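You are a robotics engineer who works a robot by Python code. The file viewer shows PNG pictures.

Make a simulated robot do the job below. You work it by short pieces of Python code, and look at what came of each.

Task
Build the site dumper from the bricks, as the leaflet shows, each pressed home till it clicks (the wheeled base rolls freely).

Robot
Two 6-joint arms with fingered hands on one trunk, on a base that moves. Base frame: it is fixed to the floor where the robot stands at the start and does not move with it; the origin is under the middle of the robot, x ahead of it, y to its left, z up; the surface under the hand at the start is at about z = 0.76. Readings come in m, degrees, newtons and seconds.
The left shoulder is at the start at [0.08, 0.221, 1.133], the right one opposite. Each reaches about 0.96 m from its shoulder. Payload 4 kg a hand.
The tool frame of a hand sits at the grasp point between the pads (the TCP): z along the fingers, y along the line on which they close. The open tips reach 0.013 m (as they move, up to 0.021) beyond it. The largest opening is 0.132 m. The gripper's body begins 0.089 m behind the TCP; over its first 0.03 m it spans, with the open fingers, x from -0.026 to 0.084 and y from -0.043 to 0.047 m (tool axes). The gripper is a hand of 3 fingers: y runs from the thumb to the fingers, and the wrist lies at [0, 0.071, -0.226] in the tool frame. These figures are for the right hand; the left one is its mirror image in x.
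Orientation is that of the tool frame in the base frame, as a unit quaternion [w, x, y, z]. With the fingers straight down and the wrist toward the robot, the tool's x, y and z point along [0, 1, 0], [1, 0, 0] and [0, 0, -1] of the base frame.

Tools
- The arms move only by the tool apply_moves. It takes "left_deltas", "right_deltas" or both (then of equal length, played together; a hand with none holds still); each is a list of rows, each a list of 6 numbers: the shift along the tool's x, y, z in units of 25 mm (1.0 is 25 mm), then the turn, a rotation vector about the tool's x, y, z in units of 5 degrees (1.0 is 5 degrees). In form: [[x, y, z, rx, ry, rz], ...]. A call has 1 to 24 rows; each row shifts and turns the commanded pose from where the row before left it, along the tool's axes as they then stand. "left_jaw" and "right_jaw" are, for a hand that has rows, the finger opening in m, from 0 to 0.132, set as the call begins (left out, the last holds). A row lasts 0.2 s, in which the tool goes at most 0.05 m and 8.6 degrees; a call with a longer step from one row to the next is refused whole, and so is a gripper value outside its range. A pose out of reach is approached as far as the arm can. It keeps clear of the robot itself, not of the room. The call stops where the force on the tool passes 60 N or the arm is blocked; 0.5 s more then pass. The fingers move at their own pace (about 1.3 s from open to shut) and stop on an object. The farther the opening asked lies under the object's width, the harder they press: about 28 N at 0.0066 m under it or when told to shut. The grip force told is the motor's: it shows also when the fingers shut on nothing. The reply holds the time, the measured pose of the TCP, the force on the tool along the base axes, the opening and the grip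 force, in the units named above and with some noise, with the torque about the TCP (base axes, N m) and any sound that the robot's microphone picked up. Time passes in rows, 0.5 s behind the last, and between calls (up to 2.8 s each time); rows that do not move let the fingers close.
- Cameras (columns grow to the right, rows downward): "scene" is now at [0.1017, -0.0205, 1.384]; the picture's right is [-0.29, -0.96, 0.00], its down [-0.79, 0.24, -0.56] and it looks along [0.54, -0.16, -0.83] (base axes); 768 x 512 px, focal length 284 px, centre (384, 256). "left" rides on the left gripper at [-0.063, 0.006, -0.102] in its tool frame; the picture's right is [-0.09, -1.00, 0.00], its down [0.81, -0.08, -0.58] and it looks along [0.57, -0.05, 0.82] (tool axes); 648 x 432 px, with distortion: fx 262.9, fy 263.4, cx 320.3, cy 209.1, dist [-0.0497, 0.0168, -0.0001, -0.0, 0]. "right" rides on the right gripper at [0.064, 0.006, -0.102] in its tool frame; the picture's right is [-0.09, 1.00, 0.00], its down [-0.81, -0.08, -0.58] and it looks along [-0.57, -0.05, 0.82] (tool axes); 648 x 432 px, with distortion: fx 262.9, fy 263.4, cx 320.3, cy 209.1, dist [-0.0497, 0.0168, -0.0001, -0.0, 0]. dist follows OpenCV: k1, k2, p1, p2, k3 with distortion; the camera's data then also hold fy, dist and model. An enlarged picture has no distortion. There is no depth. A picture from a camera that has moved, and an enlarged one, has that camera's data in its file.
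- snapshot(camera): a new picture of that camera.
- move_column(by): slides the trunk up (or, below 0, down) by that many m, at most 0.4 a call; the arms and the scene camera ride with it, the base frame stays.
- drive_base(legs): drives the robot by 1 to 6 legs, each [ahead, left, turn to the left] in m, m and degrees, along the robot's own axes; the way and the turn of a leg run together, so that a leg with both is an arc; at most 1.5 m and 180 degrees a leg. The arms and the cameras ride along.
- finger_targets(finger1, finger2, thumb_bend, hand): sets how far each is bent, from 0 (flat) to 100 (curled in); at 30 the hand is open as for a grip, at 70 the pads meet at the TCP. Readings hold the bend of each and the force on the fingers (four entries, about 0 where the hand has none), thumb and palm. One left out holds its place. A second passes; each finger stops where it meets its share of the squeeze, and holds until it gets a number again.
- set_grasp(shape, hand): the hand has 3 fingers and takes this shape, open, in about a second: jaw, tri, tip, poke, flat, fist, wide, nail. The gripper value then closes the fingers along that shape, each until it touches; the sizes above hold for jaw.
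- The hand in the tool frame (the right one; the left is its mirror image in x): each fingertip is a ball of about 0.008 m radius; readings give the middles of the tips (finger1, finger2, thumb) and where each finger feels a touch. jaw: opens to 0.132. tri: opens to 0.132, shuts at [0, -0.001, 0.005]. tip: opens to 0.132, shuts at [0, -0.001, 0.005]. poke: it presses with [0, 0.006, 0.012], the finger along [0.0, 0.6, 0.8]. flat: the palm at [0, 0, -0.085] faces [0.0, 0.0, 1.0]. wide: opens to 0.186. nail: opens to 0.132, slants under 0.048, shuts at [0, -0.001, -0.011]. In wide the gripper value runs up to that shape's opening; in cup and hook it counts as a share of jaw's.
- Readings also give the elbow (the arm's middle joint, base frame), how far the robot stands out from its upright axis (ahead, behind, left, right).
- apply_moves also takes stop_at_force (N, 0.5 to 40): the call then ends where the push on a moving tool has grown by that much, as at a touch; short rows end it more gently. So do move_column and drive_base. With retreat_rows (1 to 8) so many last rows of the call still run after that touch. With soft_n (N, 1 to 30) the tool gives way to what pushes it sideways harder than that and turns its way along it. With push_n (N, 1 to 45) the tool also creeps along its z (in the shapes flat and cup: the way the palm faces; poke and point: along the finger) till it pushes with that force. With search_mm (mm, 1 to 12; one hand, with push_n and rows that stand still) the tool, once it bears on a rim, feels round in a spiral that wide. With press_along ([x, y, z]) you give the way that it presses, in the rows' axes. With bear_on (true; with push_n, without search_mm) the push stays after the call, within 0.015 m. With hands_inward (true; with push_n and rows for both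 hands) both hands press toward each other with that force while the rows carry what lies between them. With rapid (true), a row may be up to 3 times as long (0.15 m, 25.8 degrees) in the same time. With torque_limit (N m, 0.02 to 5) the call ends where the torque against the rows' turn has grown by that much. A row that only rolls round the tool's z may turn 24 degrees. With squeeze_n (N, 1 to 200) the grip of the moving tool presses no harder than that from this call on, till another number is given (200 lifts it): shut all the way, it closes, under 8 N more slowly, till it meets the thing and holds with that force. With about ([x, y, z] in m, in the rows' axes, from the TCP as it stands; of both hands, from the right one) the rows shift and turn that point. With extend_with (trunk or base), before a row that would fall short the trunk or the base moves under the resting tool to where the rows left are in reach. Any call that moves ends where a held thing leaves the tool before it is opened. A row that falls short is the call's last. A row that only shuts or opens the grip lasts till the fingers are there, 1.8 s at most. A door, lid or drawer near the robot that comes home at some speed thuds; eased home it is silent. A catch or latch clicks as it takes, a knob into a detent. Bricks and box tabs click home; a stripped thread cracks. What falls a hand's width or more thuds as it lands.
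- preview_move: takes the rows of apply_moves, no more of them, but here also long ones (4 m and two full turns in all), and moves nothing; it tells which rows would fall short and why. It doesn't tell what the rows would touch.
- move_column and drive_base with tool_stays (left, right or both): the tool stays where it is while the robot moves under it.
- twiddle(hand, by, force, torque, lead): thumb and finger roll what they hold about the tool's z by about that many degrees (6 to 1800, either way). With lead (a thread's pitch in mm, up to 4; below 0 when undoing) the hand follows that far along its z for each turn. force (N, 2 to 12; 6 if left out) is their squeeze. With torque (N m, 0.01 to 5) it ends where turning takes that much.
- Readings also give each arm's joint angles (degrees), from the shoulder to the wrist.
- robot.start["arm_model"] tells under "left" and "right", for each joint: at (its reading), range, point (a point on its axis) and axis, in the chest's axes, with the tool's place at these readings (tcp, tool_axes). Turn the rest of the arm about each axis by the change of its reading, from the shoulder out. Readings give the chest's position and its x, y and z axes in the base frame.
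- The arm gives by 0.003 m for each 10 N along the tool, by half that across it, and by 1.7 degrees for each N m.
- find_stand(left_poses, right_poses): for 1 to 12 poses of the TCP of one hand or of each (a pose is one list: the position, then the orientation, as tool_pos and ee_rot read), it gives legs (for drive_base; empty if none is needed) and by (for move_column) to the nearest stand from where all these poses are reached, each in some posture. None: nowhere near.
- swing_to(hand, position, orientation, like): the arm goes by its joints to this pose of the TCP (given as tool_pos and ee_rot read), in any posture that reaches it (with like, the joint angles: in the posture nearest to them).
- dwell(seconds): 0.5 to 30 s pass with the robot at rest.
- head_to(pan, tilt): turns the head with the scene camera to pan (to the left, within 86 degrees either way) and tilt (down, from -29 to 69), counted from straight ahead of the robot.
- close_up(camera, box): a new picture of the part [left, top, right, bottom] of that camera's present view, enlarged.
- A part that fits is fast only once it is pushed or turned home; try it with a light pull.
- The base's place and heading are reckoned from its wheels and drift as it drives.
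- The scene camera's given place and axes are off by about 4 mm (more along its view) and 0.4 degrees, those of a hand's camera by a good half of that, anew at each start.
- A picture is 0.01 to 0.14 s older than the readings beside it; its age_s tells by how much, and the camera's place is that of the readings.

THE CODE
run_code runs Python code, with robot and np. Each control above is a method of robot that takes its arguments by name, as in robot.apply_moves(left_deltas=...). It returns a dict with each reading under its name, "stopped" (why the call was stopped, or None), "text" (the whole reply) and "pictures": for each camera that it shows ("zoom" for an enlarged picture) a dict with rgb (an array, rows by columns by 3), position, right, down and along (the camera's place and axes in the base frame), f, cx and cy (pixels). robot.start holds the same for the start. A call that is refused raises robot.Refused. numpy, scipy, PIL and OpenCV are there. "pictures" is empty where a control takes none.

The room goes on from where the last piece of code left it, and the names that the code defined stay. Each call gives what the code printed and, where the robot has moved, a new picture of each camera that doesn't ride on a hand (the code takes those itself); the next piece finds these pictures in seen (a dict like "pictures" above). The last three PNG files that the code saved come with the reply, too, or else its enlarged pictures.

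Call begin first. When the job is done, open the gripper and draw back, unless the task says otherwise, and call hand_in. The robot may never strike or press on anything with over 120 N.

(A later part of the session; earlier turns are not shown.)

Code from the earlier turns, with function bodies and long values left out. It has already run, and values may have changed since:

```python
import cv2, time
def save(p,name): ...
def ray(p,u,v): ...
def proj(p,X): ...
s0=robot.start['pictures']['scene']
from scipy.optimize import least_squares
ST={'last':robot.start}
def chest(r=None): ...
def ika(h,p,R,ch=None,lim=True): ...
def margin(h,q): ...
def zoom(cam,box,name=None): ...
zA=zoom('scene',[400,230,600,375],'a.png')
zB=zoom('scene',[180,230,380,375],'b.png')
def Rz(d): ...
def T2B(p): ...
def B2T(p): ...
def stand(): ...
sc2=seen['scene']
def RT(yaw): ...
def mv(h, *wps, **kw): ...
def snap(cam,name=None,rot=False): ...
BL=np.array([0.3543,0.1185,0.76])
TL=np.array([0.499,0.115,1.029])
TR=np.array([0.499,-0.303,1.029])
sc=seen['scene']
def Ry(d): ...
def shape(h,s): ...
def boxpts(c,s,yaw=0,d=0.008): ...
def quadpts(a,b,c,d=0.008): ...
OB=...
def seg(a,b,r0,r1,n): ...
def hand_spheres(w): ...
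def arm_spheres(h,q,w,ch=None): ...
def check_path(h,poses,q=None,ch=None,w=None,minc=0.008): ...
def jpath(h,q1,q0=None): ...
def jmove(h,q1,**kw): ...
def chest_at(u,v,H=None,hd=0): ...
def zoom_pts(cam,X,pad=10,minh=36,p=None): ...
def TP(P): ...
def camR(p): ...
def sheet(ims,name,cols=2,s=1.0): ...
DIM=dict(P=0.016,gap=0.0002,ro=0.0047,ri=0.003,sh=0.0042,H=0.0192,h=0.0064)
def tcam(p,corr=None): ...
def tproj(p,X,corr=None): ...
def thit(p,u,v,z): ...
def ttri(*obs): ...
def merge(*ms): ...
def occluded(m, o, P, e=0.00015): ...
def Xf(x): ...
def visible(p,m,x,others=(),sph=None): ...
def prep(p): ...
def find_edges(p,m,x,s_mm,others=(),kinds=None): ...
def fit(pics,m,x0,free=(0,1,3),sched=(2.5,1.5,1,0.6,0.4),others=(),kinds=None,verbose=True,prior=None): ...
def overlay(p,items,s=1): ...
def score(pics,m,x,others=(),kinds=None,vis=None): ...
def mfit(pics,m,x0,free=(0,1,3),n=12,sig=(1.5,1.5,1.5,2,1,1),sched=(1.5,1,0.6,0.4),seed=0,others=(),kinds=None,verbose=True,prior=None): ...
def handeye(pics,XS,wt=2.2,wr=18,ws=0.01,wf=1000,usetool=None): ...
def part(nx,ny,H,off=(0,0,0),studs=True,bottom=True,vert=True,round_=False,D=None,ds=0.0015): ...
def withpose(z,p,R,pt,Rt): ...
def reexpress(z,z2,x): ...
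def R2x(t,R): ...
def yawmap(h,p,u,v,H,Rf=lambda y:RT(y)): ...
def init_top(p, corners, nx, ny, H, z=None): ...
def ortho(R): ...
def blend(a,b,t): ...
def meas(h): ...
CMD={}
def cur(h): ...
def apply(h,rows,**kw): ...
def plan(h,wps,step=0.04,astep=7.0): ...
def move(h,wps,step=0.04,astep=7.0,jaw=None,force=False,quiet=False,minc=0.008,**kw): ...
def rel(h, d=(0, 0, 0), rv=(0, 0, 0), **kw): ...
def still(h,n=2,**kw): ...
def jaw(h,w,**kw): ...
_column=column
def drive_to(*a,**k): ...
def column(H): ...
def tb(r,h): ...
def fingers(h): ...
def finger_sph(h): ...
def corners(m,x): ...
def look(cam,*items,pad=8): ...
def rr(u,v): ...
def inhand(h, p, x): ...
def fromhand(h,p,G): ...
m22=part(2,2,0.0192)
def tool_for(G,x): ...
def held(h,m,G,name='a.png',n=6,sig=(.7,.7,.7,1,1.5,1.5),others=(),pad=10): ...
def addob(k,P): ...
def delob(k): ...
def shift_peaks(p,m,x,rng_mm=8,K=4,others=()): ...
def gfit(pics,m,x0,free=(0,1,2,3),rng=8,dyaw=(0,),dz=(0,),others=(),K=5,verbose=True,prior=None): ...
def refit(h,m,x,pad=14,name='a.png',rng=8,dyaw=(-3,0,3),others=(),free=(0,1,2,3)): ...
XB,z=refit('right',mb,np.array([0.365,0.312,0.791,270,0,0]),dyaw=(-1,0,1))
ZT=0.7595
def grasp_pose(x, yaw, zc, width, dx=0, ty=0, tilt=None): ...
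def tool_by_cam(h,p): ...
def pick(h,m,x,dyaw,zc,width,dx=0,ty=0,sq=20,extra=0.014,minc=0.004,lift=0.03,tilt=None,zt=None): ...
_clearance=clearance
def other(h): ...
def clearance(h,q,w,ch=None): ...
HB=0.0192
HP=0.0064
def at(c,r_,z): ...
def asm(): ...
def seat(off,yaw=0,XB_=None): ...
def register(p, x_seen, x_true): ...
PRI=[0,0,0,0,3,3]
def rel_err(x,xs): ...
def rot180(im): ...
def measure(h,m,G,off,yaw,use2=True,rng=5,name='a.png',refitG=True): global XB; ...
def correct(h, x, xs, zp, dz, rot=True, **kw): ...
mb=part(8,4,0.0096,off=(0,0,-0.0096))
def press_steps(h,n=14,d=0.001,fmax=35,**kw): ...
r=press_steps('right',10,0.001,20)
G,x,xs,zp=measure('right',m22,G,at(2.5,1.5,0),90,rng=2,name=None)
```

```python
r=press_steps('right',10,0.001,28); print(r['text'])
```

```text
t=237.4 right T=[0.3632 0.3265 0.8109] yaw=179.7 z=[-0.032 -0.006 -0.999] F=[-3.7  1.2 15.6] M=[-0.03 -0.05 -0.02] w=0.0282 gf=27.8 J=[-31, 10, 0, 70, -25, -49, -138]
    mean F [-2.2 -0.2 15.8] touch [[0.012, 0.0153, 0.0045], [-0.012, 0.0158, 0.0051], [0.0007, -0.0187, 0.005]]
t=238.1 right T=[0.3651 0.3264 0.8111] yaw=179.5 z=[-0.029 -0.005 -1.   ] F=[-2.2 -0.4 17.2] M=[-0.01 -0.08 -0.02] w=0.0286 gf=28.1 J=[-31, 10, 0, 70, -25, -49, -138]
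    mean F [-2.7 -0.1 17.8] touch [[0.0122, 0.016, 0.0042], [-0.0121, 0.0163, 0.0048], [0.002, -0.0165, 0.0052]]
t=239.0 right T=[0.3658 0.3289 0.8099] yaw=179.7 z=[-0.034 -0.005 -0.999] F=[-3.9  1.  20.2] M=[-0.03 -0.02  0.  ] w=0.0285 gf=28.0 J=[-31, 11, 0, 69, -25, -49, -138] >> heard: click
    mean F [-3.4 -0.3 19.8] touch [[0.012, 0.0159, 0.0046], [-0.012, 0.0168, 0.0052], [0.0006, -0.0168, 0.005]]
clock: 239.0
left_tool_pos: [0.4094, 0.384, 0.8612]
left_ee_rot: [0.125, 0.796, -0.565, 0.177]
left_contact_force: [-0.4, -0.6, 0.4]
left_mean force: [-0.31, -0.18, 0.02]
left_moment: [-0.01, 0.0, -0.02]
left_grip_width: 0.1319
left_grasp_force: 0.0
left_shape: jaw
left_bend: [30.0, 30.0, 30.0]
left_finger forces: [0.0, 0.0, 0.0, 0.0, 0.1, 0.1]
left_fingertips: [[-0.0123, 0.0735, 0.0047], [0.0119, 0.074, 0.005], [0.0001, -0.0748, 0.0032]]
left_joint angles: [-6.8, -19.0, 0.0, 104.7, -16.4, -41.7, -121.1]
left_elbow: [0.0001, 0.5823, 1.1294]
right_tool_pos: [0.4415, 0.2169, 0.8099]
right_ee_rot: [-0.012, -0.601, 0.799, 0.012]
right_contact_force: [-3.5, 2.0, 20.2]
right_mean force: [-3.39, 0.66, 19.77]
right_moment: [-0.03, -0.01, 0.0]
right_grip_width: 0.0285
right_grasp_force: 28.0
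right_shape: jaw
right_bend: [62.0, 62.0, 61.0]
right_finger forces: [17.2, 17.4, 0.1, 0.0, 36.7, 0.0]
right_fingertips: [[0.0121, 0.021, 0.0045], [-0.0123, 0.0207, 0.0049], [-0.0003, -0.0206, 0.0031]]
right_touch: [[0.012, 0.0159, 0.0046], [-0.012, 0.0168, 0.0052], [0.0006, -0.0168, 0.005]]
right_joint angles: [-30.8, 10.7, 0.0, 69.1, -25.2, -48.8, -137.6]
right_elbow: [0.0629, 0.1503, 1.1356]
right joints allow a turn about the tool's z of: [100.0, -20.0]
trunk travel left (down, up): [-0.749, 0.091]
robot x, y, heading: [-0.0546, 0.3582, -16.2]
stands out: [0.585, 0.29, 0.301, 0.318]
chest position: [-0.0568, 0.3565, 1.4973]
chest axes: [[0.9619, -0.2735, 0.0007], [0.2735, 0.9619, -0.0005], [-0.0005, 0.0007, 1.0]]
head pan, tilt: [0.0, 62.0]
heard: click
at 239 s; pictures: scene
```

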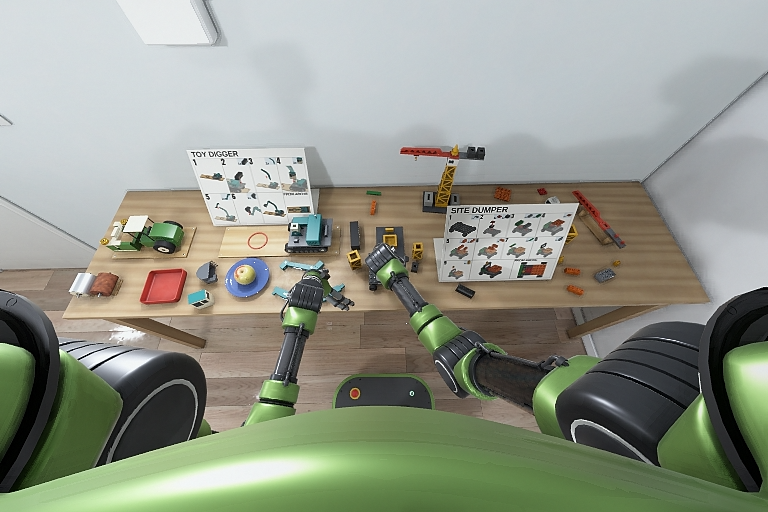

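```python
def unload(h):
    for i in range(12):
        F=ST['last'][h+'_contact_force'][2]
        if F<2.5: break
        d=max(0.0008,F*0.00033); p,R=cur(h); r=apply(h,[list(map(float,np.r_[R.T@np.array([0,0,d])/0.025,0,0,0])),[0]*6])
    tb(ST['last'],h)
def release(h,w,up=0.04):
    unload(h); r=jaw(h,w); r=still(h,1); CMD.pop(h,None); r=rel(h,(0,0,up),step=0.008,minc=0.002); return still(h)
def check_seat(h,m,off,yaw,name='a.png'):
    xs=seat(off,yaw); p=snap(h); p['cam']=h; G=inhand(h,p,xs); return measure(h,m,G,off,yaw,rng=4,name=name)
r=release('right',0.048,0.03)
_=check_seat('right',m22,at(2.5,1.5,0),90,None); sheet(ST['raw'],'a.png')
```

```text
t=241.0 right T=[0.3639 0.324  0.8109] yaw=179.5 z=[-0.042 -0.006 -0.999] F=[ 0.6 -0.2  0.5] M=[0.   0.03 0.  ] w=0.0283 gf=28.3 J=[-30, 10, 0, 70, -24, -50, -138]
t=243.9 right T=[0.363  0.3244 0.8389] yaw=179.6 z=[-0.042 -0.006 -0.999] F=[-0.3 -1.1 -0.2] M=[0.01 0.   0.01] w=0.0483 gf=0.0 J=[-30, 9, 0, 77, -23, -54, -141]
mfit [0.3626 0.3099 0.7914] [269.48   0.06  -0.02] score 0.585
 one view : d mm [1.6  0.48 1.05] rot [ 0.34 -0.36  0.23]
mfit [0.3649 0.3107 0.7919] [269.63  -0.23   0.28] score 0.516
 two views: d mm [1.72 0.05 0.34] rot [ 0.24 -0.52  0.22]
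at 244 s; pictures: scene, a.png
```

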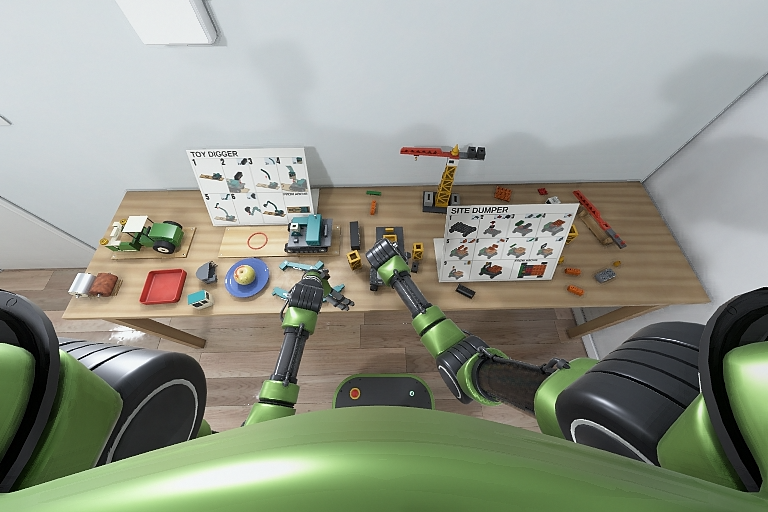

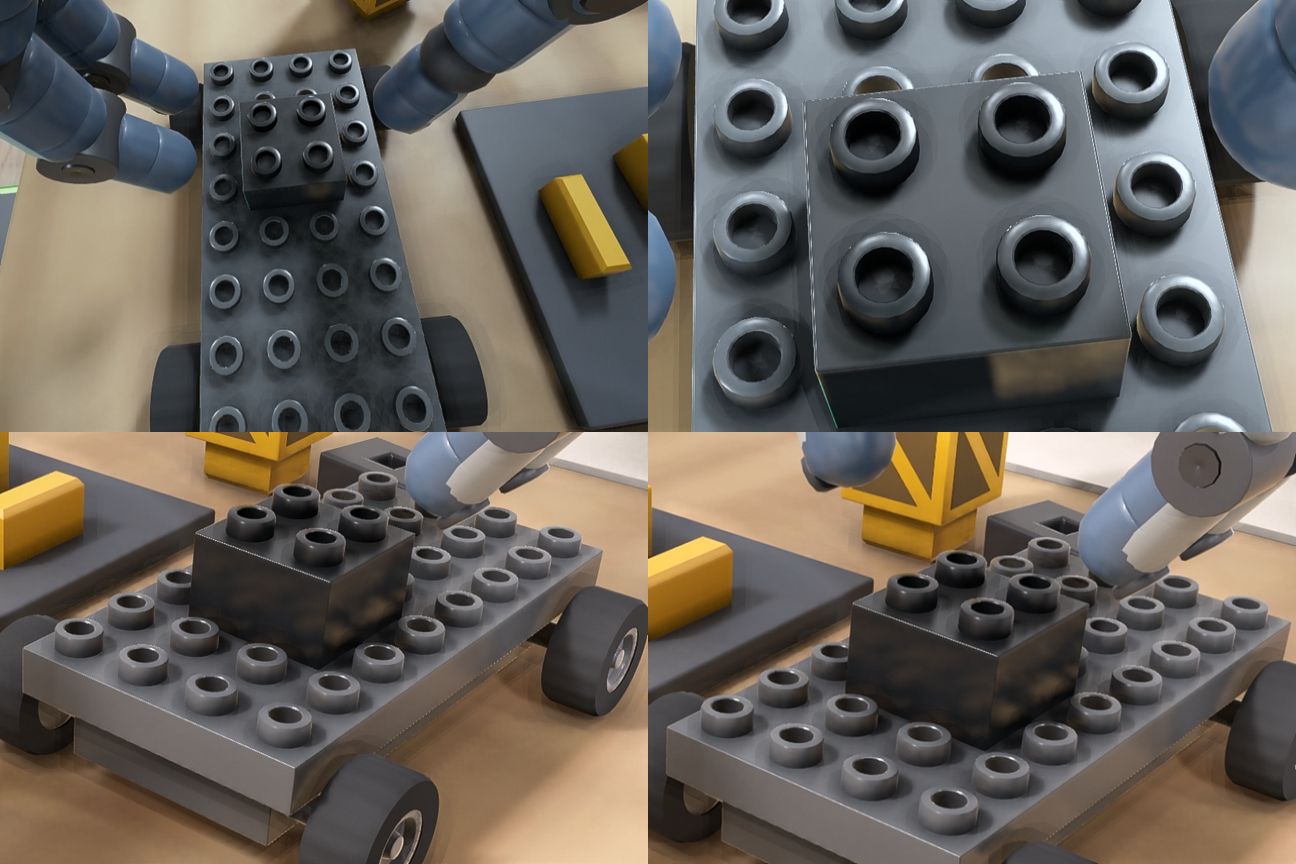

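```python
A=asm(); xs=seat(at(2.5,1.5,0),90)
za=look('right',(m22,xs),pad=40)
xb=gfit([za],A,XB,free=range(6),rng=3,others=[(m22,xs)],prior=PRI); xs=seat(at(2.5,1.5,0),90,xb)
x=gfit([za],m22,xs,free=range(6),rng=3,others=[(A,xb)]); print(rel_err(x,xs))
save(dict(rgb=rot180(overlay(za,[(m22,xs),(A,xb)],2))),'a.png')
```

```text
mfit [0.3625 0.31   0.7914] [269.47   0.19  -0.06] score 0.563
mfit [0.3627 0.3264 0.7908] [-0.63  0.28 -0.65] score 0.527
(array([ 0.0001,  0.0005, -0.0006]), array([ 0.0851, -0.591 , -0.1048]))
at 244 s; pictures: a.png
```

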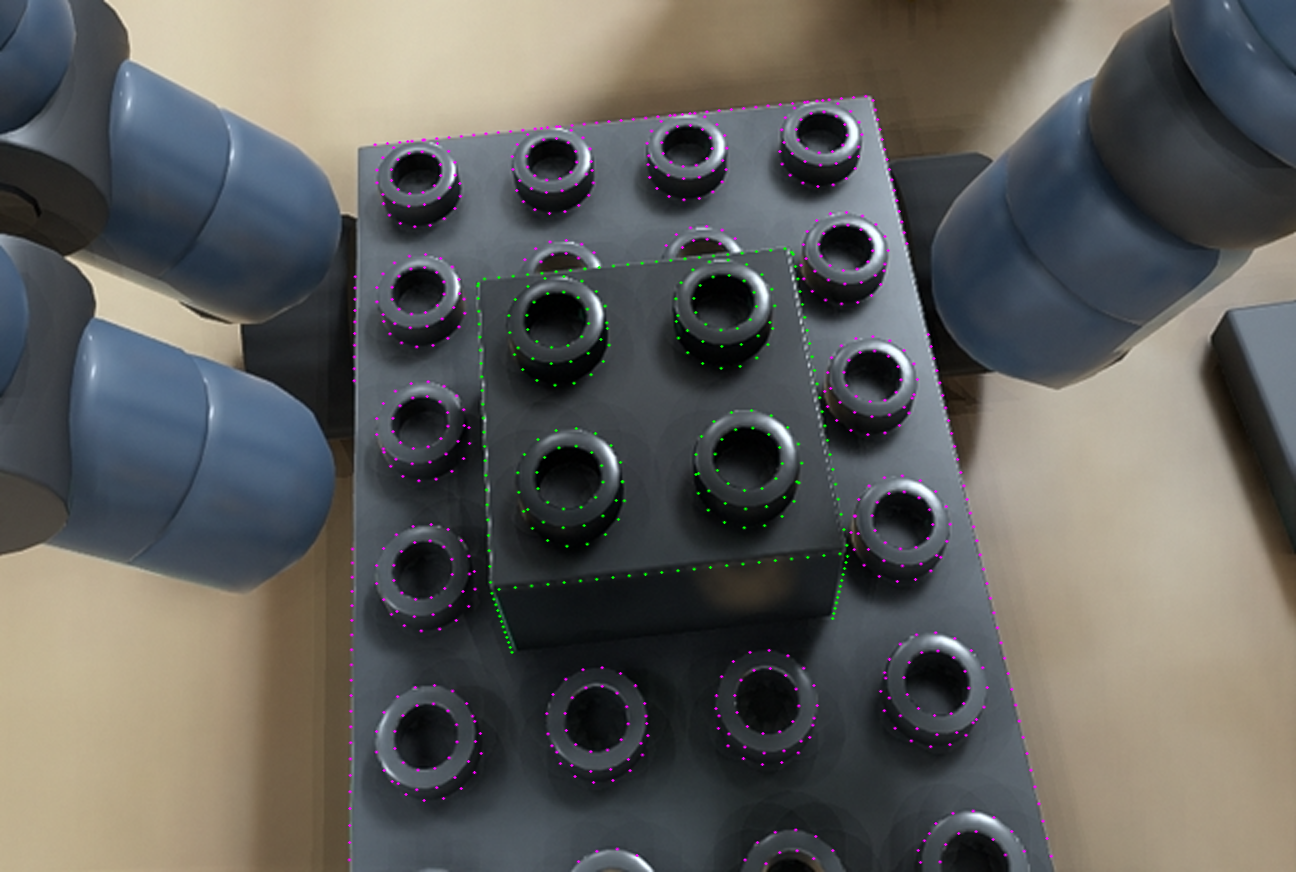

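```python
DIM.update(gap=0.0004)
mb=part(8,4,0.0096,off=(0,0,-0.0096)); m22=part(2,2,HB); mW=part(4,1,0.0384)
ASM=[mb,part(2,2,HB,off=at(2.5,1.5,0))]
QPARK=[75,16,0,128,-15,-105,-160]
def park_left():
    u,v=stand()[0]; H=ST['last']['chest position'][2]
    r=mv('left',(u+0.43,v+0.25,H-0.55,RT(225)@Ry(18)),(u+0.38,v+0.42,H-0.42,RT(250)@Ry(10)),quiet=True)
    return jmove('left',QPARK)
def carry_right(yaw=150):
    u,v=stand()[0]; H=ST['last']['chest position'][2]
    return mv('right',(u+0.47,v-0.12,H-0.40,yaw))
r=park_left(); print(r['stands out'])
r=rel('right',(0,0,0.08)); r=column(1.53); r=carry_right()
r=drive_to(-0.08,-0.25); r=drive_to(0.06,-0.25)
r=mv('right',(0.62,-0.33,1.12,120),(0.70,-0.36,1.02,RT(110)@Ry(-8)))
r=still('right'); pw1=snap('right','a.png',rot=True); pw1['cam']='right'
zr=zoom_pts('right',TP([[0.777+a,-0.393+b,0.765] for a in (-.03,.03) for b in (-.03,.03)])); save(zr,'b.png')
zo=zoom_pts('right',TP([[0.764+a,-0.215+b,0.765] for a in (-.05,.05) for b in (-.05,.05)])); save(zo,'c.png')
```

```text
t=249.5 left T=[0.0253 0.9749 1.1726] yaw=282.3 z=[ 0.074  0.025 -0.997] F=[ 0.1 -0.1 -0.3] M=[ 0.    0.03 -0.01] w=0.1319 gf=0.0 J=[75, 15, 0, 130, -15, -105, -160]
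[0.589, 0.29, 0.735, 0.317]
t=250.5 right T=[0.3619 0.3306 0.9206] yaw=179.7 z=[-0.042 -0.006 -0.999] F=[-0.1 -0.2  0.3] M=[-0.02 -0.01 -0.01] w=0.0484 gf=0.1 J=[-31, 8, 0, 91, -20, -67, -146]
chest 1.529 None
t=253.3 right T=[0.3183 0.2063 1.1307] yaw=149.8 z=[-0.001  0.004 -1.   ] F=[-0.3 -0.1 -0.3] M=[-0.03  0.02  0.01] w=0.0484 gf=0.1 J=[-22, 5, 0, 126, -31, -102, -142]
stand (array([-0.08  , -0.2814]), 0.0) None
stand (array([ 0.0583, -0.2514]), -0.09999999999999964) None
t=262.1 right T=[ 0.7012 -0.3615  1.0207] yaw=110.1 z=[ 0.128  0.052 -0.99 ] F=[ 0.9 -0.4 -0.5] M=[-0.01 -0.    0.01] w=0.0484 gf=0.1 J=[-18, 24, 0, 79, -40, -93, -95]
at 263 s; pictures: scene, a.png, b.png, c.png
```

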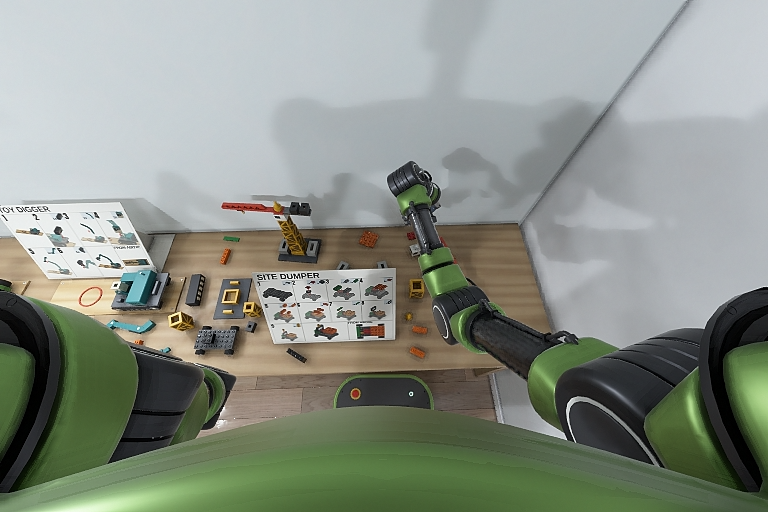

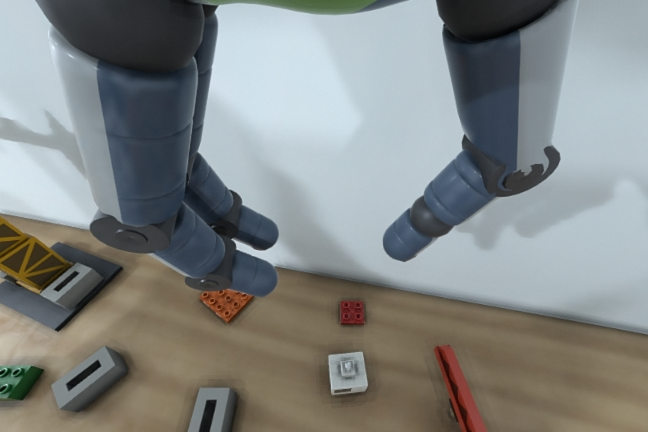

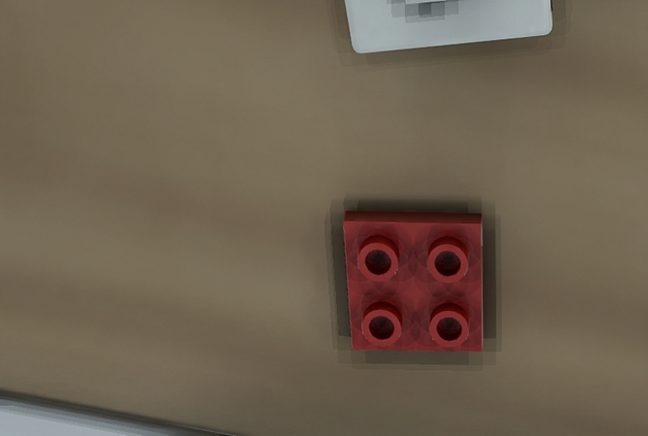

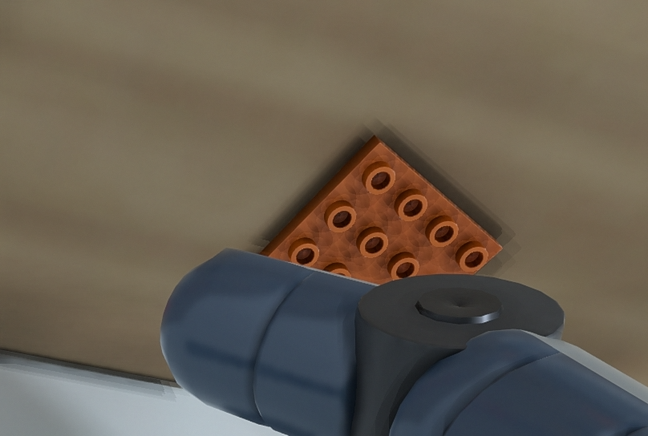

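```python
for H in (0.0064,0.008,0.0096):
    m=part(2,2,H); xr=init_top(zr,[(344,221),(482,223),(482,351),(352,350)],2,2,H); xr=gfit([zr],m,xr,rng=2,dz=(-.003,0,.003))
sc3=seen['scene']
def az_line(p,uvs):
    o=B2T(p['position']); D=np.array([B2T(ray(p,*uv)[1]) for uv in uvs]); d=D[:,:2]/np.linalg.norm(D[:,:2],axis=1)[:,None]; print(np.degrees(np.arctan2(d[:,1],d[:,0]))); return o[:2],d.mean(0)
L=[az_line(sc3,[(540,198),(600,119),(680,14)]),az_line(sc,[(560,269)][:0] or [(620,196),(700,118),(750,68)]) if False else az_line(sc2,[(600,190),(680,102),(750,24)]),az_line(s0,[(680,148),(720,107),(760,66)])]
A_=np.zeros((2,2));b_=np.zeros(2)
for o,d in L: M=np.eye(2)-np.outer(d,d)/(d@d);A_+=M;b_+=M@o
print('room corner',np.linalg.solve(A_,b_))
for uv in [(0,390),(225,433)]: print('edge',thit(zr,*uv,ZT))
for uv in [(355,52),(552,33)]: print('cab',thit(zr,*uv,0.79))
zz=zoom('scene',[480,190,570,250],'a.png')
```

```text
sides 0.0316 0.0315
mfit [ 0.7878 -0.3667  0.7587] [103.32   0.     0.  ] score 0.557
sides 0.0314 0.0314
mfit [ 0.7874 -0.3667  0.7578] [103.35   0.     0.  ] score 0.549
sides 0.0313 0.0312
mfit [ 0.7877 -0.3667  0.7557] [103.36   0.     0.  ] score 0.543
[-40.3536 -40.4444 -40.5325]
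[-46.4909 -46.6391 -46.6458]
[-50.6776 -50.6586 -50.6436]
room corner [ 0.6606 -0.6794]
edge [ 0.8425 -0.4621  0.7595]
edge [ 0.8406 -0.4062  0.7595]
cab [ 0.7316 -0.3885  0.79  ]
cab [ 0.7184 -0.3517  0.79  ]
at 263 s; pictures: a.png
```

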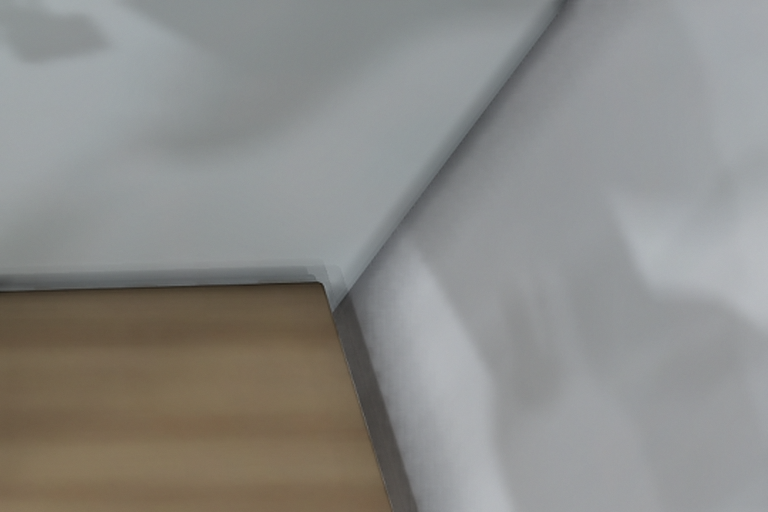

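```python
sift=cv2.SIFT_create(nfeatures=3000)
nL=np.cross(TR-TL,BL-TL); nL/=np.linalg.norm(nL)
def on_leaf(p,uv):
    out=[]
    for u,v in uv:
        o,d=ray(p,u,v); o=B2T(o); d=B2T(d); out.append(o+d*((TL-o)@nL)/(d@nL))
    return np.array(out)
REF=[]
for p in (zA,zB):
    kp,de=sift.detectAndCompute(cv2.cvtColor(p['rgb'],cv2.COLOR_RGB2GRAY),None); X=on_leaf(p,[k.pt for k in kp])
    ok=(X[:,1]>-0.295)&(X[:,1]<0.108)&(X[:,2]>0.77)&(X[:,2]<1.02); REF.append((X[ok],de[ok]))
RX=np.vstack([a for a,b in REF]); RD=np.vstack([b for a,b in REF]); print(len(RX))
OFF=np.zeros(3)  # du,dv,dyaw: reading = Rz(dyaw)(map-C0)+C0+(du,dv)
C0=np.array([0.43,-0.09,0])
def M2R(p):
    p=np.array(p,float); q=p.copy(); q[...,:2]=((np.c_[np.atleast_2d(p)[:,:2],np.zeros(len(np.atleast_2d(p)))]-C0)@Rz(OFF[2]).T+C0)[:,:2].reshape(q[...,:2].shape)+OFF[:2]; return q
def R2M(p):
    p=np.array(p,float); q=p.copy(); q[...,:2]=((np.c_[np.atleast_2d(p)[:,:2]-OFF[:2],np.zeros(len(np.atleast_2d(p)))]-C0)@Rz(OFF[2])+C0)[:,:2].reshape(q[...,:2].shape); return q
def localize():
    p=zoom_pts('scene',TP(M2R(np.array([TL,TR,BL,BL+TR-TL]))),6)
    kp,de=sift.detectAndCompute(cv2.cvtColor(p['rgb'],cv2.COLOR_RGB2GRAY),None); mt=[a for a,b in cv2.BFMatcher().knnMatch(de,RD,k=2) if a.distance<0.8*b.distance]
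    uv=np.array([kp[a.queryIdx].pt for a in mt]); X=RX[[a.trainIdx for a in mt]]
    def f(y): return (proj(p,TP((X-C0)@Rz(y[2]).T+C0+[y[0]/1e3,y[1]/1e3,0]))-uv).ravel()
    d=on_leaf(p,uv)-X; y=np.r_[OFF[0]*1e3,np.median(d[:,1])*1e3,OFF[2]]
    for fs in (20,6,2): y=least_squares(f,y,loss='cauchy',f_scale=fs).x
    e=np.linalg.norm(f(y).reshape(-1,2),axis=1); n=(e<3).sum()
    if n>=12: OFF[:]=[y[0]/1e3,y[1]/1e3,y[2]]
    print('localize',np.round(y,2),'inliers',n,'of',len(mt))
_arm_spheres=arm_spheres
def arm_spheres(h,q,w,ch=None):
    S,n=_arm_spheres(h,q,w,ch); S[:,:3]=R2M(S[:,:3]); return S,n
localize(); print(R2M(xr[:3]))
mR=part(2,2,HP); xr=gfit([zr],mR,np.r_[xr[:2],ZT,xr[3:]],rng=2); print(R2M(xr[:3]), R2M(thit(zr,0,390,ZT)))
```

```text
521
localize [ 5.19 20.36  1.45] inliers 140 of 233
[ 0.7749 -0.3959  0.7557]
mfit [ 0.7878 -0.3667  0.7587] [103.32   0.     0.  ] score 0.557
[ 0.775  -0.3959  0.7587] [ 0.8272 -0.4926  0.7595]
at 263 s; pictures: 630_zoom.png
```

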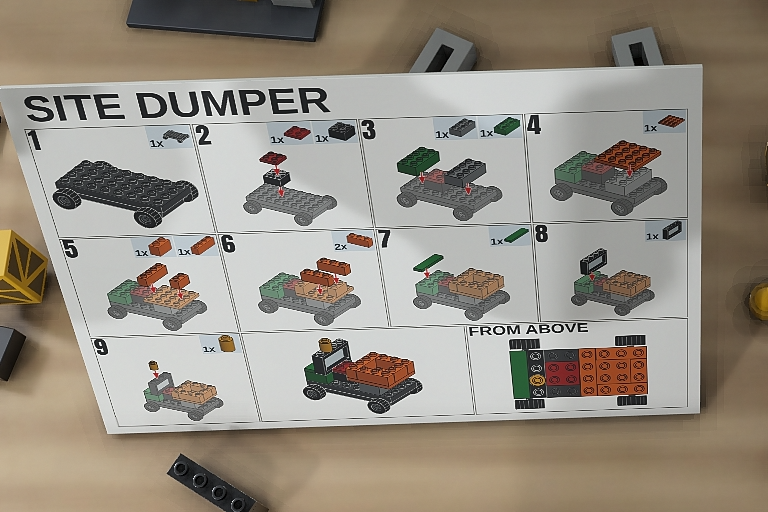

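```python
addob('gcw2',boxpts((.622,-.273,.775),(.065,.035,.03),0))
addob('cab',boxpts((.695,-.405,.782),(.042,.042,.045),20))
def evalpose(h,p,R,u,v,H,w,hd=0):
    ch=chest_at(u,v,H,hd); best=None
    for q in ika(h,T2B(p),R,ch):
        if q[5]>0: continue
        c=_clearance(h,q,w,ch)[0]; best=(round(margin(h,q)),c,np.round(q).astype(int).tolist())
    return best
def search(h,poses,us,vs,Hs,top=6):
    out=[]
    for u in us:
        for v in vs:
            for H in Hs:
                E=[evalpose(h,p,R,u,v,H,w) for p,R,w in poses]
                if any(e is None for e in E): continue
                mg=min(e[0] for e in E); cl=min((e[1] for e in E),key=lambda c:c[1][0]); ext=min(e[2][3] for e in E); j2=min(e[2][1] for e in E)
                out.append((min(mg/15,cl[1][0]/0.03,ext/30,(j2+22)/10)+0.01*mg/15,u,v,H,mg,cl,ext,E[0][2]))
    for o in sorted(out,key=lambda o:-o[0])[:top]: print('  ',np.round(o[0],2),o[1:])
OB_save=OB['cab']; 
for yaw in (103,193,283):
    print('grasp',yaw); search('right',[((0.73,-0.285,0.776),RT(yaw),0.044)],(0.06,0.10,0.14),(-0.2,-0.3,-0.38,-0.45),(1.30,1.36,1.42,1.48),4)
for yaw,ty in ((100,-25),(120,-25),(270,25)):
    print('drag',yaw); search('right',[((0.788,-0.367,0.785),RT(yaw)@Ry(ty),0.0),((0.73,-0.285,0.785),RT(yaw)@Ry(ty),0.0)],(0.06,0.10,0.14),(-0.2,-0.3,-0.38,-0.45),(1.30,1.36,1.42,1.48),4)
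```

```text
grasp 103
   0.55 (0.1, -0.2, 1.42, 30, ('cab', (0.016, 'hand')), 32, [-21, 39, 0, 32, -40, -80, -71])
   0.55 (0.14, -0.3, 1.42, 22, ('cab', (0.016, 'hand')), 24, [-32, 43, 0, 24, -38, -84, -61])
   0.54 (0.14, -0.38, 1.3, 12, ('cab', (0.016, 'hand')), 43, [-38, 44, 0, 43, -37, -103, -69])
   0.52 (0.1, -0.3, 1.36, 26, ('leaflet', (0.015, 'arm')), 29, [-30, 46, 0, 29, -38, -89, -68])
grasp 193
   0.49 (0.1, -0.45, 1.36, 29, ('gcw2', (0.014, 'hand')), 35, [-37, 43, 0, 35, -23, -43, -143])
   0.49 (0.14, -0.45, 1.36, 28, ('gcw2', (0.014, 'hand')), 51, [-40, 34, 0, 51, -22, -50, -144])
   0.48 (0.14, -0.45, 1.42, 27, ('gcw2', (0.014, 'hand')), 29, [-40, 40, 0, 29, -29, -36, -134])
   0.48 (0.1, -0.38, 1.42, 24, ('gcw2', (0.014, 'hand')), 35, [-32, 37, 0, 35, -21, -36, -148])
grasp 283
   0.19 (0.14, -0.3, 1.42, 39, ('cab', (0.005, 'hand')), 44, [-18, 32, 0, 44, 41, -76, 84])
   0.19 (0.14, -0.38, 1.36, 37, ('cab', (0.005, 'hand')), 49, [-25, 35, 0, 49, 40, -78, 95])
   0.19 (0.14, -0.45, 1.3, 37, ('cab', (0.005, 'hand')), 49, [-31, 41, 0, 49, 39, -78, 104])
   0.19 (0.1, -0.3, 1.36, 33, ('cab', (0.005, 'hand')), 45, [-16, 37, 0, 45, 40, -82, 88])
drag 100
   0.28 (0.14, -0.45, 1.3, 17, ('leaflet', (0.008, 'arm')), 54, [-38, 34, 0, 59, -46, -93, -55])
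   0.08 (0.14, -0.38, 1.3, 16, ('leaflet', (0.002, 'arm')), 70, [-32, 26, 0, 71, -46, -92, -63])
   0.02 (0.14, -0.45, 1.36, 26, ('leaflet', (-0.0, 'arm')), 37, [-38, 36, 0, 44, -46, -84, -47])
   -0.05 (0.1, -0.45, 1.3, 23, ('leaflet', (-0.002, 'arm')), 41, [-35, 42, 0, 45, -46, -87, -53])
drag 120
   0.49 (0.1, -0.45, 1.36, 40, ('cab', (0.014, 'hand')), 42, [-33, 37, 0, 44, -46, -66, -64])
   0.49 (0.06, -0.45, 1.3, 39, ('cab', (0.014, 'hand')), 44, [-31, 42, 0, 44, -44, -69, -70])
   0.49 (0.14, -0.38, 1.36, 37, ('cab', (0.014, 'hand')), 69, [-29, 21, 0, 69, -42, -70, -75])
   0.49 (0.14, -0.45, 1.36, 37, ('cab', (0.014, 'hand')), 54, [-35, 29, 0, 57, -45, -72, -67])
drag 270
   0.54 (0.14, -0.45, 1.36, 61, ('cab', (0.015, 'hand')), 65, [-26, 24, 0, 65, 32, -54, 96])
   0.54 (0.1, -0.38, 1.36, 57, ('cab', (0.015, 'hand')), 62, [-18, 26, 0, 62, 37, -58, 87])
   0.54 (0.14, -0.38, 1.42, 57, ('cab', (0.015, 'hand')), 59, [-19, 21, 0, 59, 40, -51, 82])
   0.54 (0.14, -0.3, 1.42, 56, ('cab', (0.015, 'hand')), 65, [-10, 17, 0, 65, 43, -59, 76])
at 263 s; pictures: none, as the robot has not moved
```

```python
def column(H,minc=0.015):
    u,v=stand()[0]; r=ST['last']; H0=r['chest position'][2]; c,C=chest()
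    for t in np.linspace(0,1,6)[1:]:
        for h in ('left','right'):
            k=_clearance(h,r[h+'_joint angles'],r[h+'_grip_width'],(c+[0,0,(H-H0)*t],C))[0]
            if k[1][0]<minc: raise RuntimeError(f'column clearance {h} {t} {k}')
    r=_column(H); CMD.clear(); return r
r=mv('right',(0.60,-0.34,1.14,RT(125)@Ry(-10)))
r=drive_to(0.13,-0.35); r=drive_to(0.13,-0.44); localize(); print(r['stands out'])
r=column(1.40); localize()
r=shape('right','poke'); print(r['right_fingertips'])
xr_map=np.array([0.775,-0.396,ZT]); print(M2R(xr_map))
```

```text
t=264.1 right T=[ 0.5968 -0.3363  1.1395] yaw=124.7 z=[ 0.146  0.097 -0.985] F=[0.5 0.1 0.6] M=[0.01 0.   0.02] w=0.0484 gf=0.0 J=[-24, 14, 0, 115, -39, -106, -116]
stand (array([ 0.1314, -0.3489]), 0.0) None
stand (array([ 0.134, -0.439]), 0.20000000000000107) None
localize [ 4.27 22.91  1.45] inliers 74 of 169
[0.583, 0.29, 0.738, 0.31]
chest 1.3992 None
localize [ 4.38 22.8   1.5 ] inliers 61 of 167
[[0.0126, 0.0119, -0.0196], [-0.0118, 0.0132, -0.0195], [0.0, 0.0249, -0.011]]
[ 0.7873 -0.3641  0.7595]
at 272 s; pictures: scene, 637_zoom.png, 640_zoom.png
```

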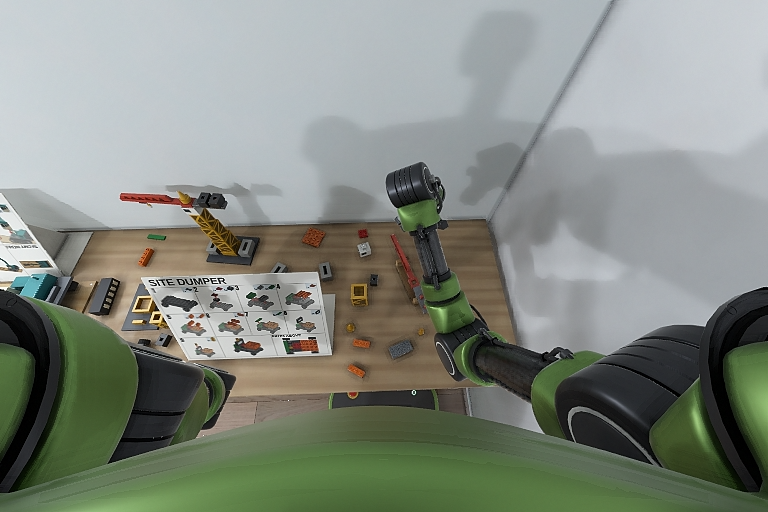

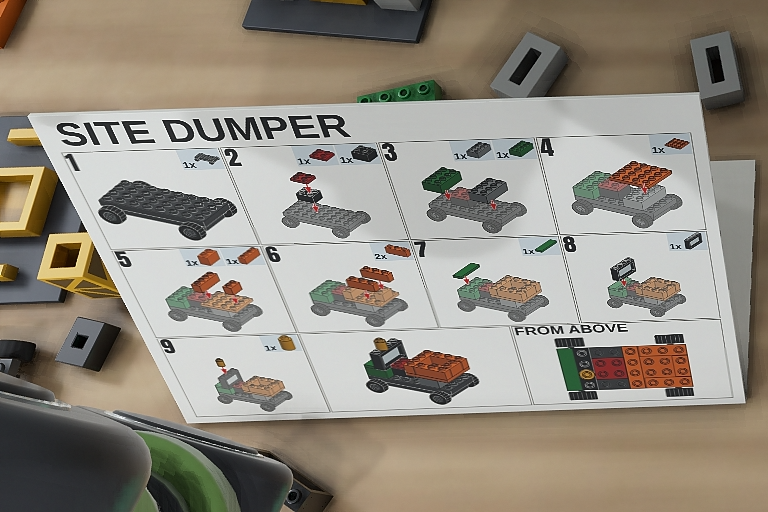

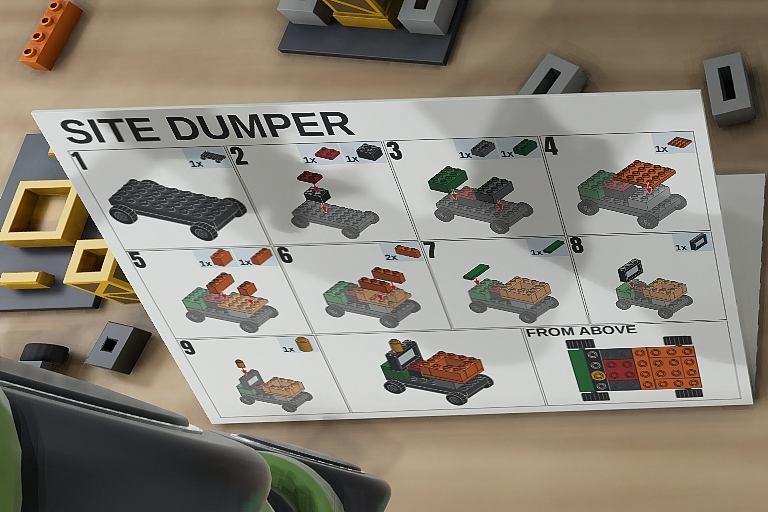

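```python
r=shape('right','jaw'); r=jaw('right',0.004,squeeze_n=10); fingers('right')
RD_=RT(120)@Ry(-24); F1=np.array([0.012,0.010,0.005])
def tip_pose(p,R,tip): return T2B(p)-R@tip,R
xr=np.r_[M2R(xr_map),103.3,0,0]
r=move('right',[(T2B((0.70,-0.42,0.93)),RD_),tip_pose((xr[0],xr[1],0.85),RD_,F1)]); r=still('right')
print(clearance('right',r['right_joint angles'],0.004)[:4])
snap('right','b.png',rot=True)
xr,z=refit('right',mR,xr,pad=25)
```

```text
tips [[0.0118, 0.0088, 0.0055], [-0.0116, 0.0089, 0.0048], [-0.0001, -0.0093, 0.0026]] forces [0.0, 0.0, 0.1, 0.0, 0.1, 0.0] touch None
t=281.0 right T=[ 0.7994 -0.3704  0.8614] yaw=119.8 z=[ 0.35   0.202 -0.915] F=[-0.6  0.3  0.8] M=[ 0.02 -0.03 -0.03] w=0.0044 gf=0.1 J=[-33, 29, 0, 63, -43, -76, -73]
[('wall', (0.018, 'hand')), ('cab', (0.066, 'hand')), ('jib', (0.073, 'hand')), ('leaflet', (0.116, 'arm'))]
mfit [ 0.7874 -0.3641  0.7578] [103.45   0.     0.  ] score 0.540
at 281 s; pictures: scene, b.png, a.png
```

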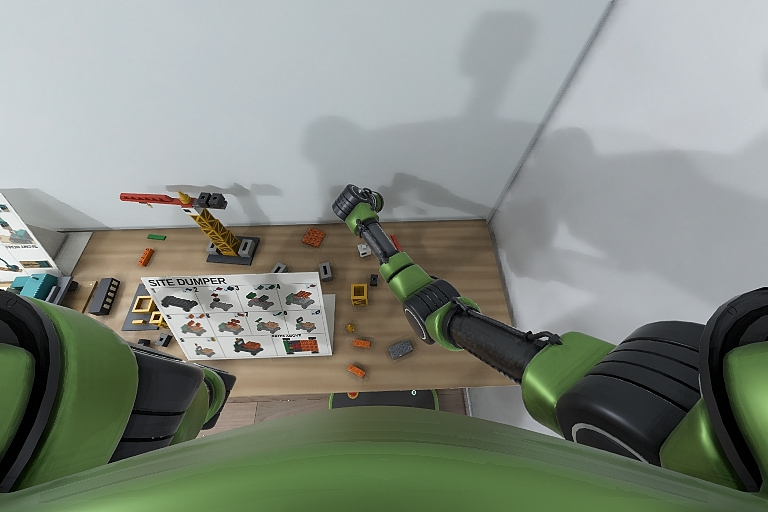

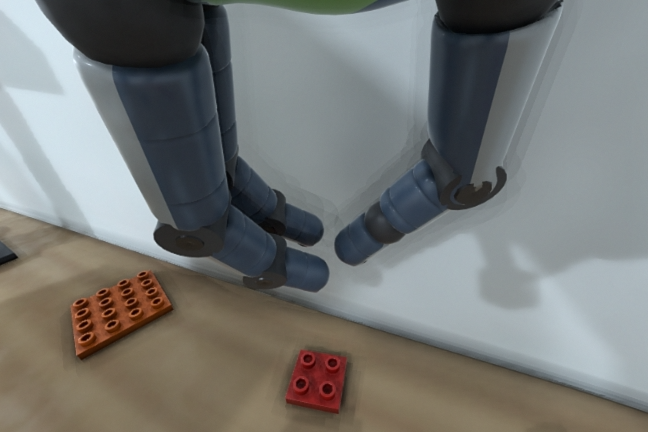

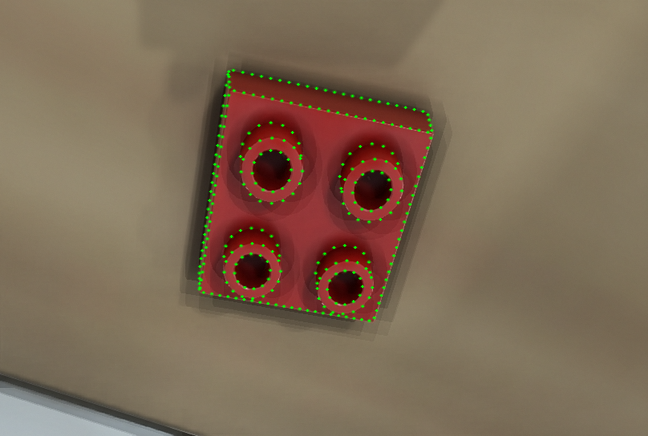

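```python
r=move('right',[tip_pose((xr[0],xr[1],0.79),RD_,F1)],step=0.02)
r=rel('right',(0,0,-0.022),step=0.0015,stop_at_force=2.0); r=still('right'); tb(r,'right'); fingers('right')
snap('right','a.png',rot=True)
```

```text
t=282.9 right T=[ 0.7995 -0.3686  0.7998] yaw=119.8 z=[ 0.35   0.202 -0.915] F=[-0.3 -0.4  0.3] M=[-0.01 -0.02  0.01] w=0.0044 gf=0.2 J=[-33, 32, 0, 48, -46, -67, -64]
t=285.9 right T=[ 0.7993 -0.3674  0.7858] yaw=119.9 z=[ 0.352  0.203 -0.914] F=[ 0.6 -0.2  2.3] M=[0.01 0.01 0.  ] w=0.0043 gf=0.0 J=[-33, 33, 0, 43, -47, -65, -62] >> stopped in row 12 (right hand): the force on the tool changed by as much as was asked; the commanded pose now lies on the row's line, as far along as the tool got
t=286.7 right T=[ 0.7994 -0.3668  0.7861] yaw=119.9 z=[ 0.352  0.206 -0.913] F=[-0.1 -0.9  2.4] M=[-0.    0.04  0.  ] w=0.0044 gf=0.1 J=[-33, 33, 0, 44, -47, -65, -62]
  tips [[0.012, 0.01, 0.0043], [-0.0121, 0.0101, 0.0046], [-0.0006, -0.0106, 0.004]] forces [2.7, 0.0, 0.0, 0.1, 0.0, 0.0] touch [[0.0159, 0.0092, 0.0139], None, None]
at 287 s; pictures: scene, a.png
```

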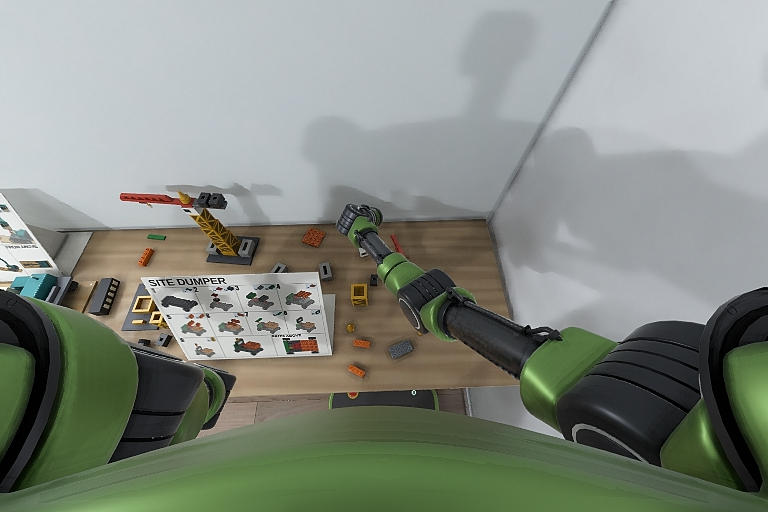

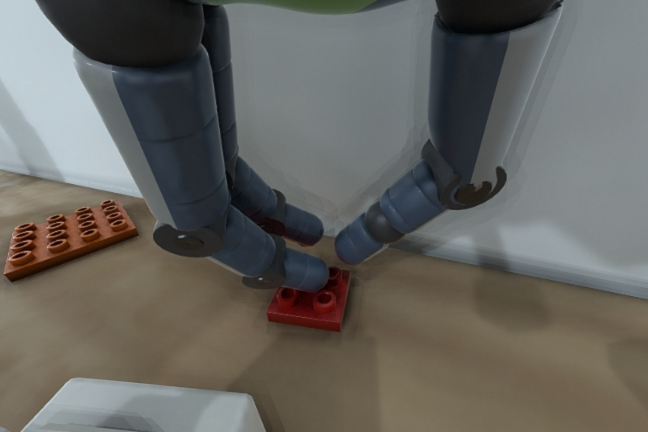

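```python
def down_in(h): return list(map(float,cur(h)[1].T@np.array([0,0,-1.])))
r=rel('right',(-0.008,0.03,0),step=0.004,push_n=3,press_along=down_in('right')); fingers('right')
snap('right','a.png',rot=True)
```

```text
t=288.8 right T=[ 0.7934 -0.3379  0.7858] yaw=119.8 z=[ 0.354  0.204 -0.913] F=[-0.5 -1.   4. ] M=[-0.04  0.02 -0.02] w=0.005 gf=0.1 J=[-36, 37, 0, 38, -48, -65, -58]
  tips [[0.012, 0.01, 0.0043], [-0.0121, 0.0101, 0.0046], [-0.0006, -0.0106, 0.004]] forces [4.1, 0.0, 0.1, 0.0, 0.0, 0.2] touch [[0.0162, 0.0099, 0.0129], None, None]
at 289 s; pictures: scene, a.png
```

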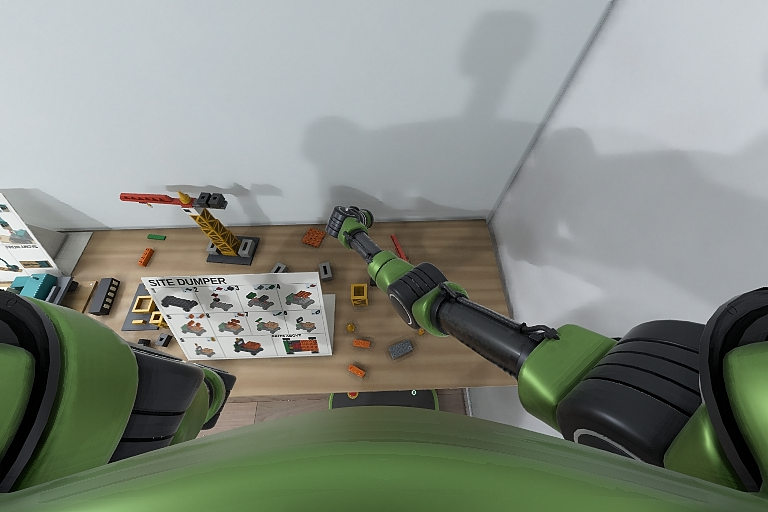

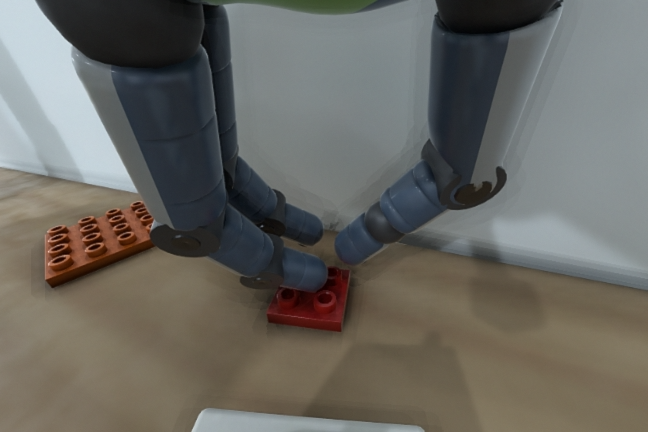

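```python
r=rel('right',(-0.036,0.042,0),step=0.004,push_n=3,press_along=down_in('right')); fingers('right')
r=rel('right',(0,0,0.06),step=0.012)
xr=xr+[-0.042,0.072,0,0,0,0]
r=still('right'); xr,z=refit('right',mR,xr,pad=25,dyaw=(-6,-3,0,3,6))
print(R2M(xr[:3]))
for yaw in (xr[3],xr[3]+90):
    gp,gR=grasp_pose(xr,yaw,0.0105,0.032); print(yaw); search('right',[(B2T(gp),gR,0.044)],(0.134,),(-0.439,),(1.32,1.36,1.40),3)
```

```text
t=292.1 right T=[ 0.757  -0.2956  0.7861] yaw=119.9 z=[ 0.352  0.206 -0.913] F=[-0.1 -0.2  2.5] M=[ 0.04 -0.02  0.  ] w=0.0044 gf=0.0 J=[-41, 36, 0, 39, -48, -69, -54]
  tips [[0.012, 0.01, 0.0043], [-0.0121, 0.0101, 0.0046], [-0.0006, -0.0106, 0.004]] forces [2.8, 0.1, 0.0, 0.1, 0.1, 0.1] touch [[0.0166, 0.0115, 0.0134], None, None]
t=293.8 right T=[ 0.7554 -0.2942  0.8448] yaw=119.9 z=[ 0.352  0.206 -0.913] F=[-0.4 -0.5  1.1] M=[-0.02  0.01 -0.01] w=0.0044 gf=0.1 J=[-42, 32, 0, 56, -45, -79, -64]
mfit [ 0.742  -0.2895  0.7575] [106.68   0.     0.  ] score 0.530
[ 0.7317 -0.3203  0.7575]
106.67577569453071
196.67577569453073
   0.92 (0.134, -0.439, 1.4, 24, ('cab', (0.027, 'hand')), 32, [-37, 41, 0, 32, -20, -38, -148])
   0.91 (0.134, -0.439, 1.36, 19, ('cab', (0.027, 'hand')), 46, [-37, 37, 0, 46, -16, -48, -153])
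   0.91 (0.134, -0.439, 1.32, 17, ('cab', (0.027, 'hand')), 56, [-37, 35, 0, 56, -15, -56, -155])
at 294 s; pictures: scene, a.png
```

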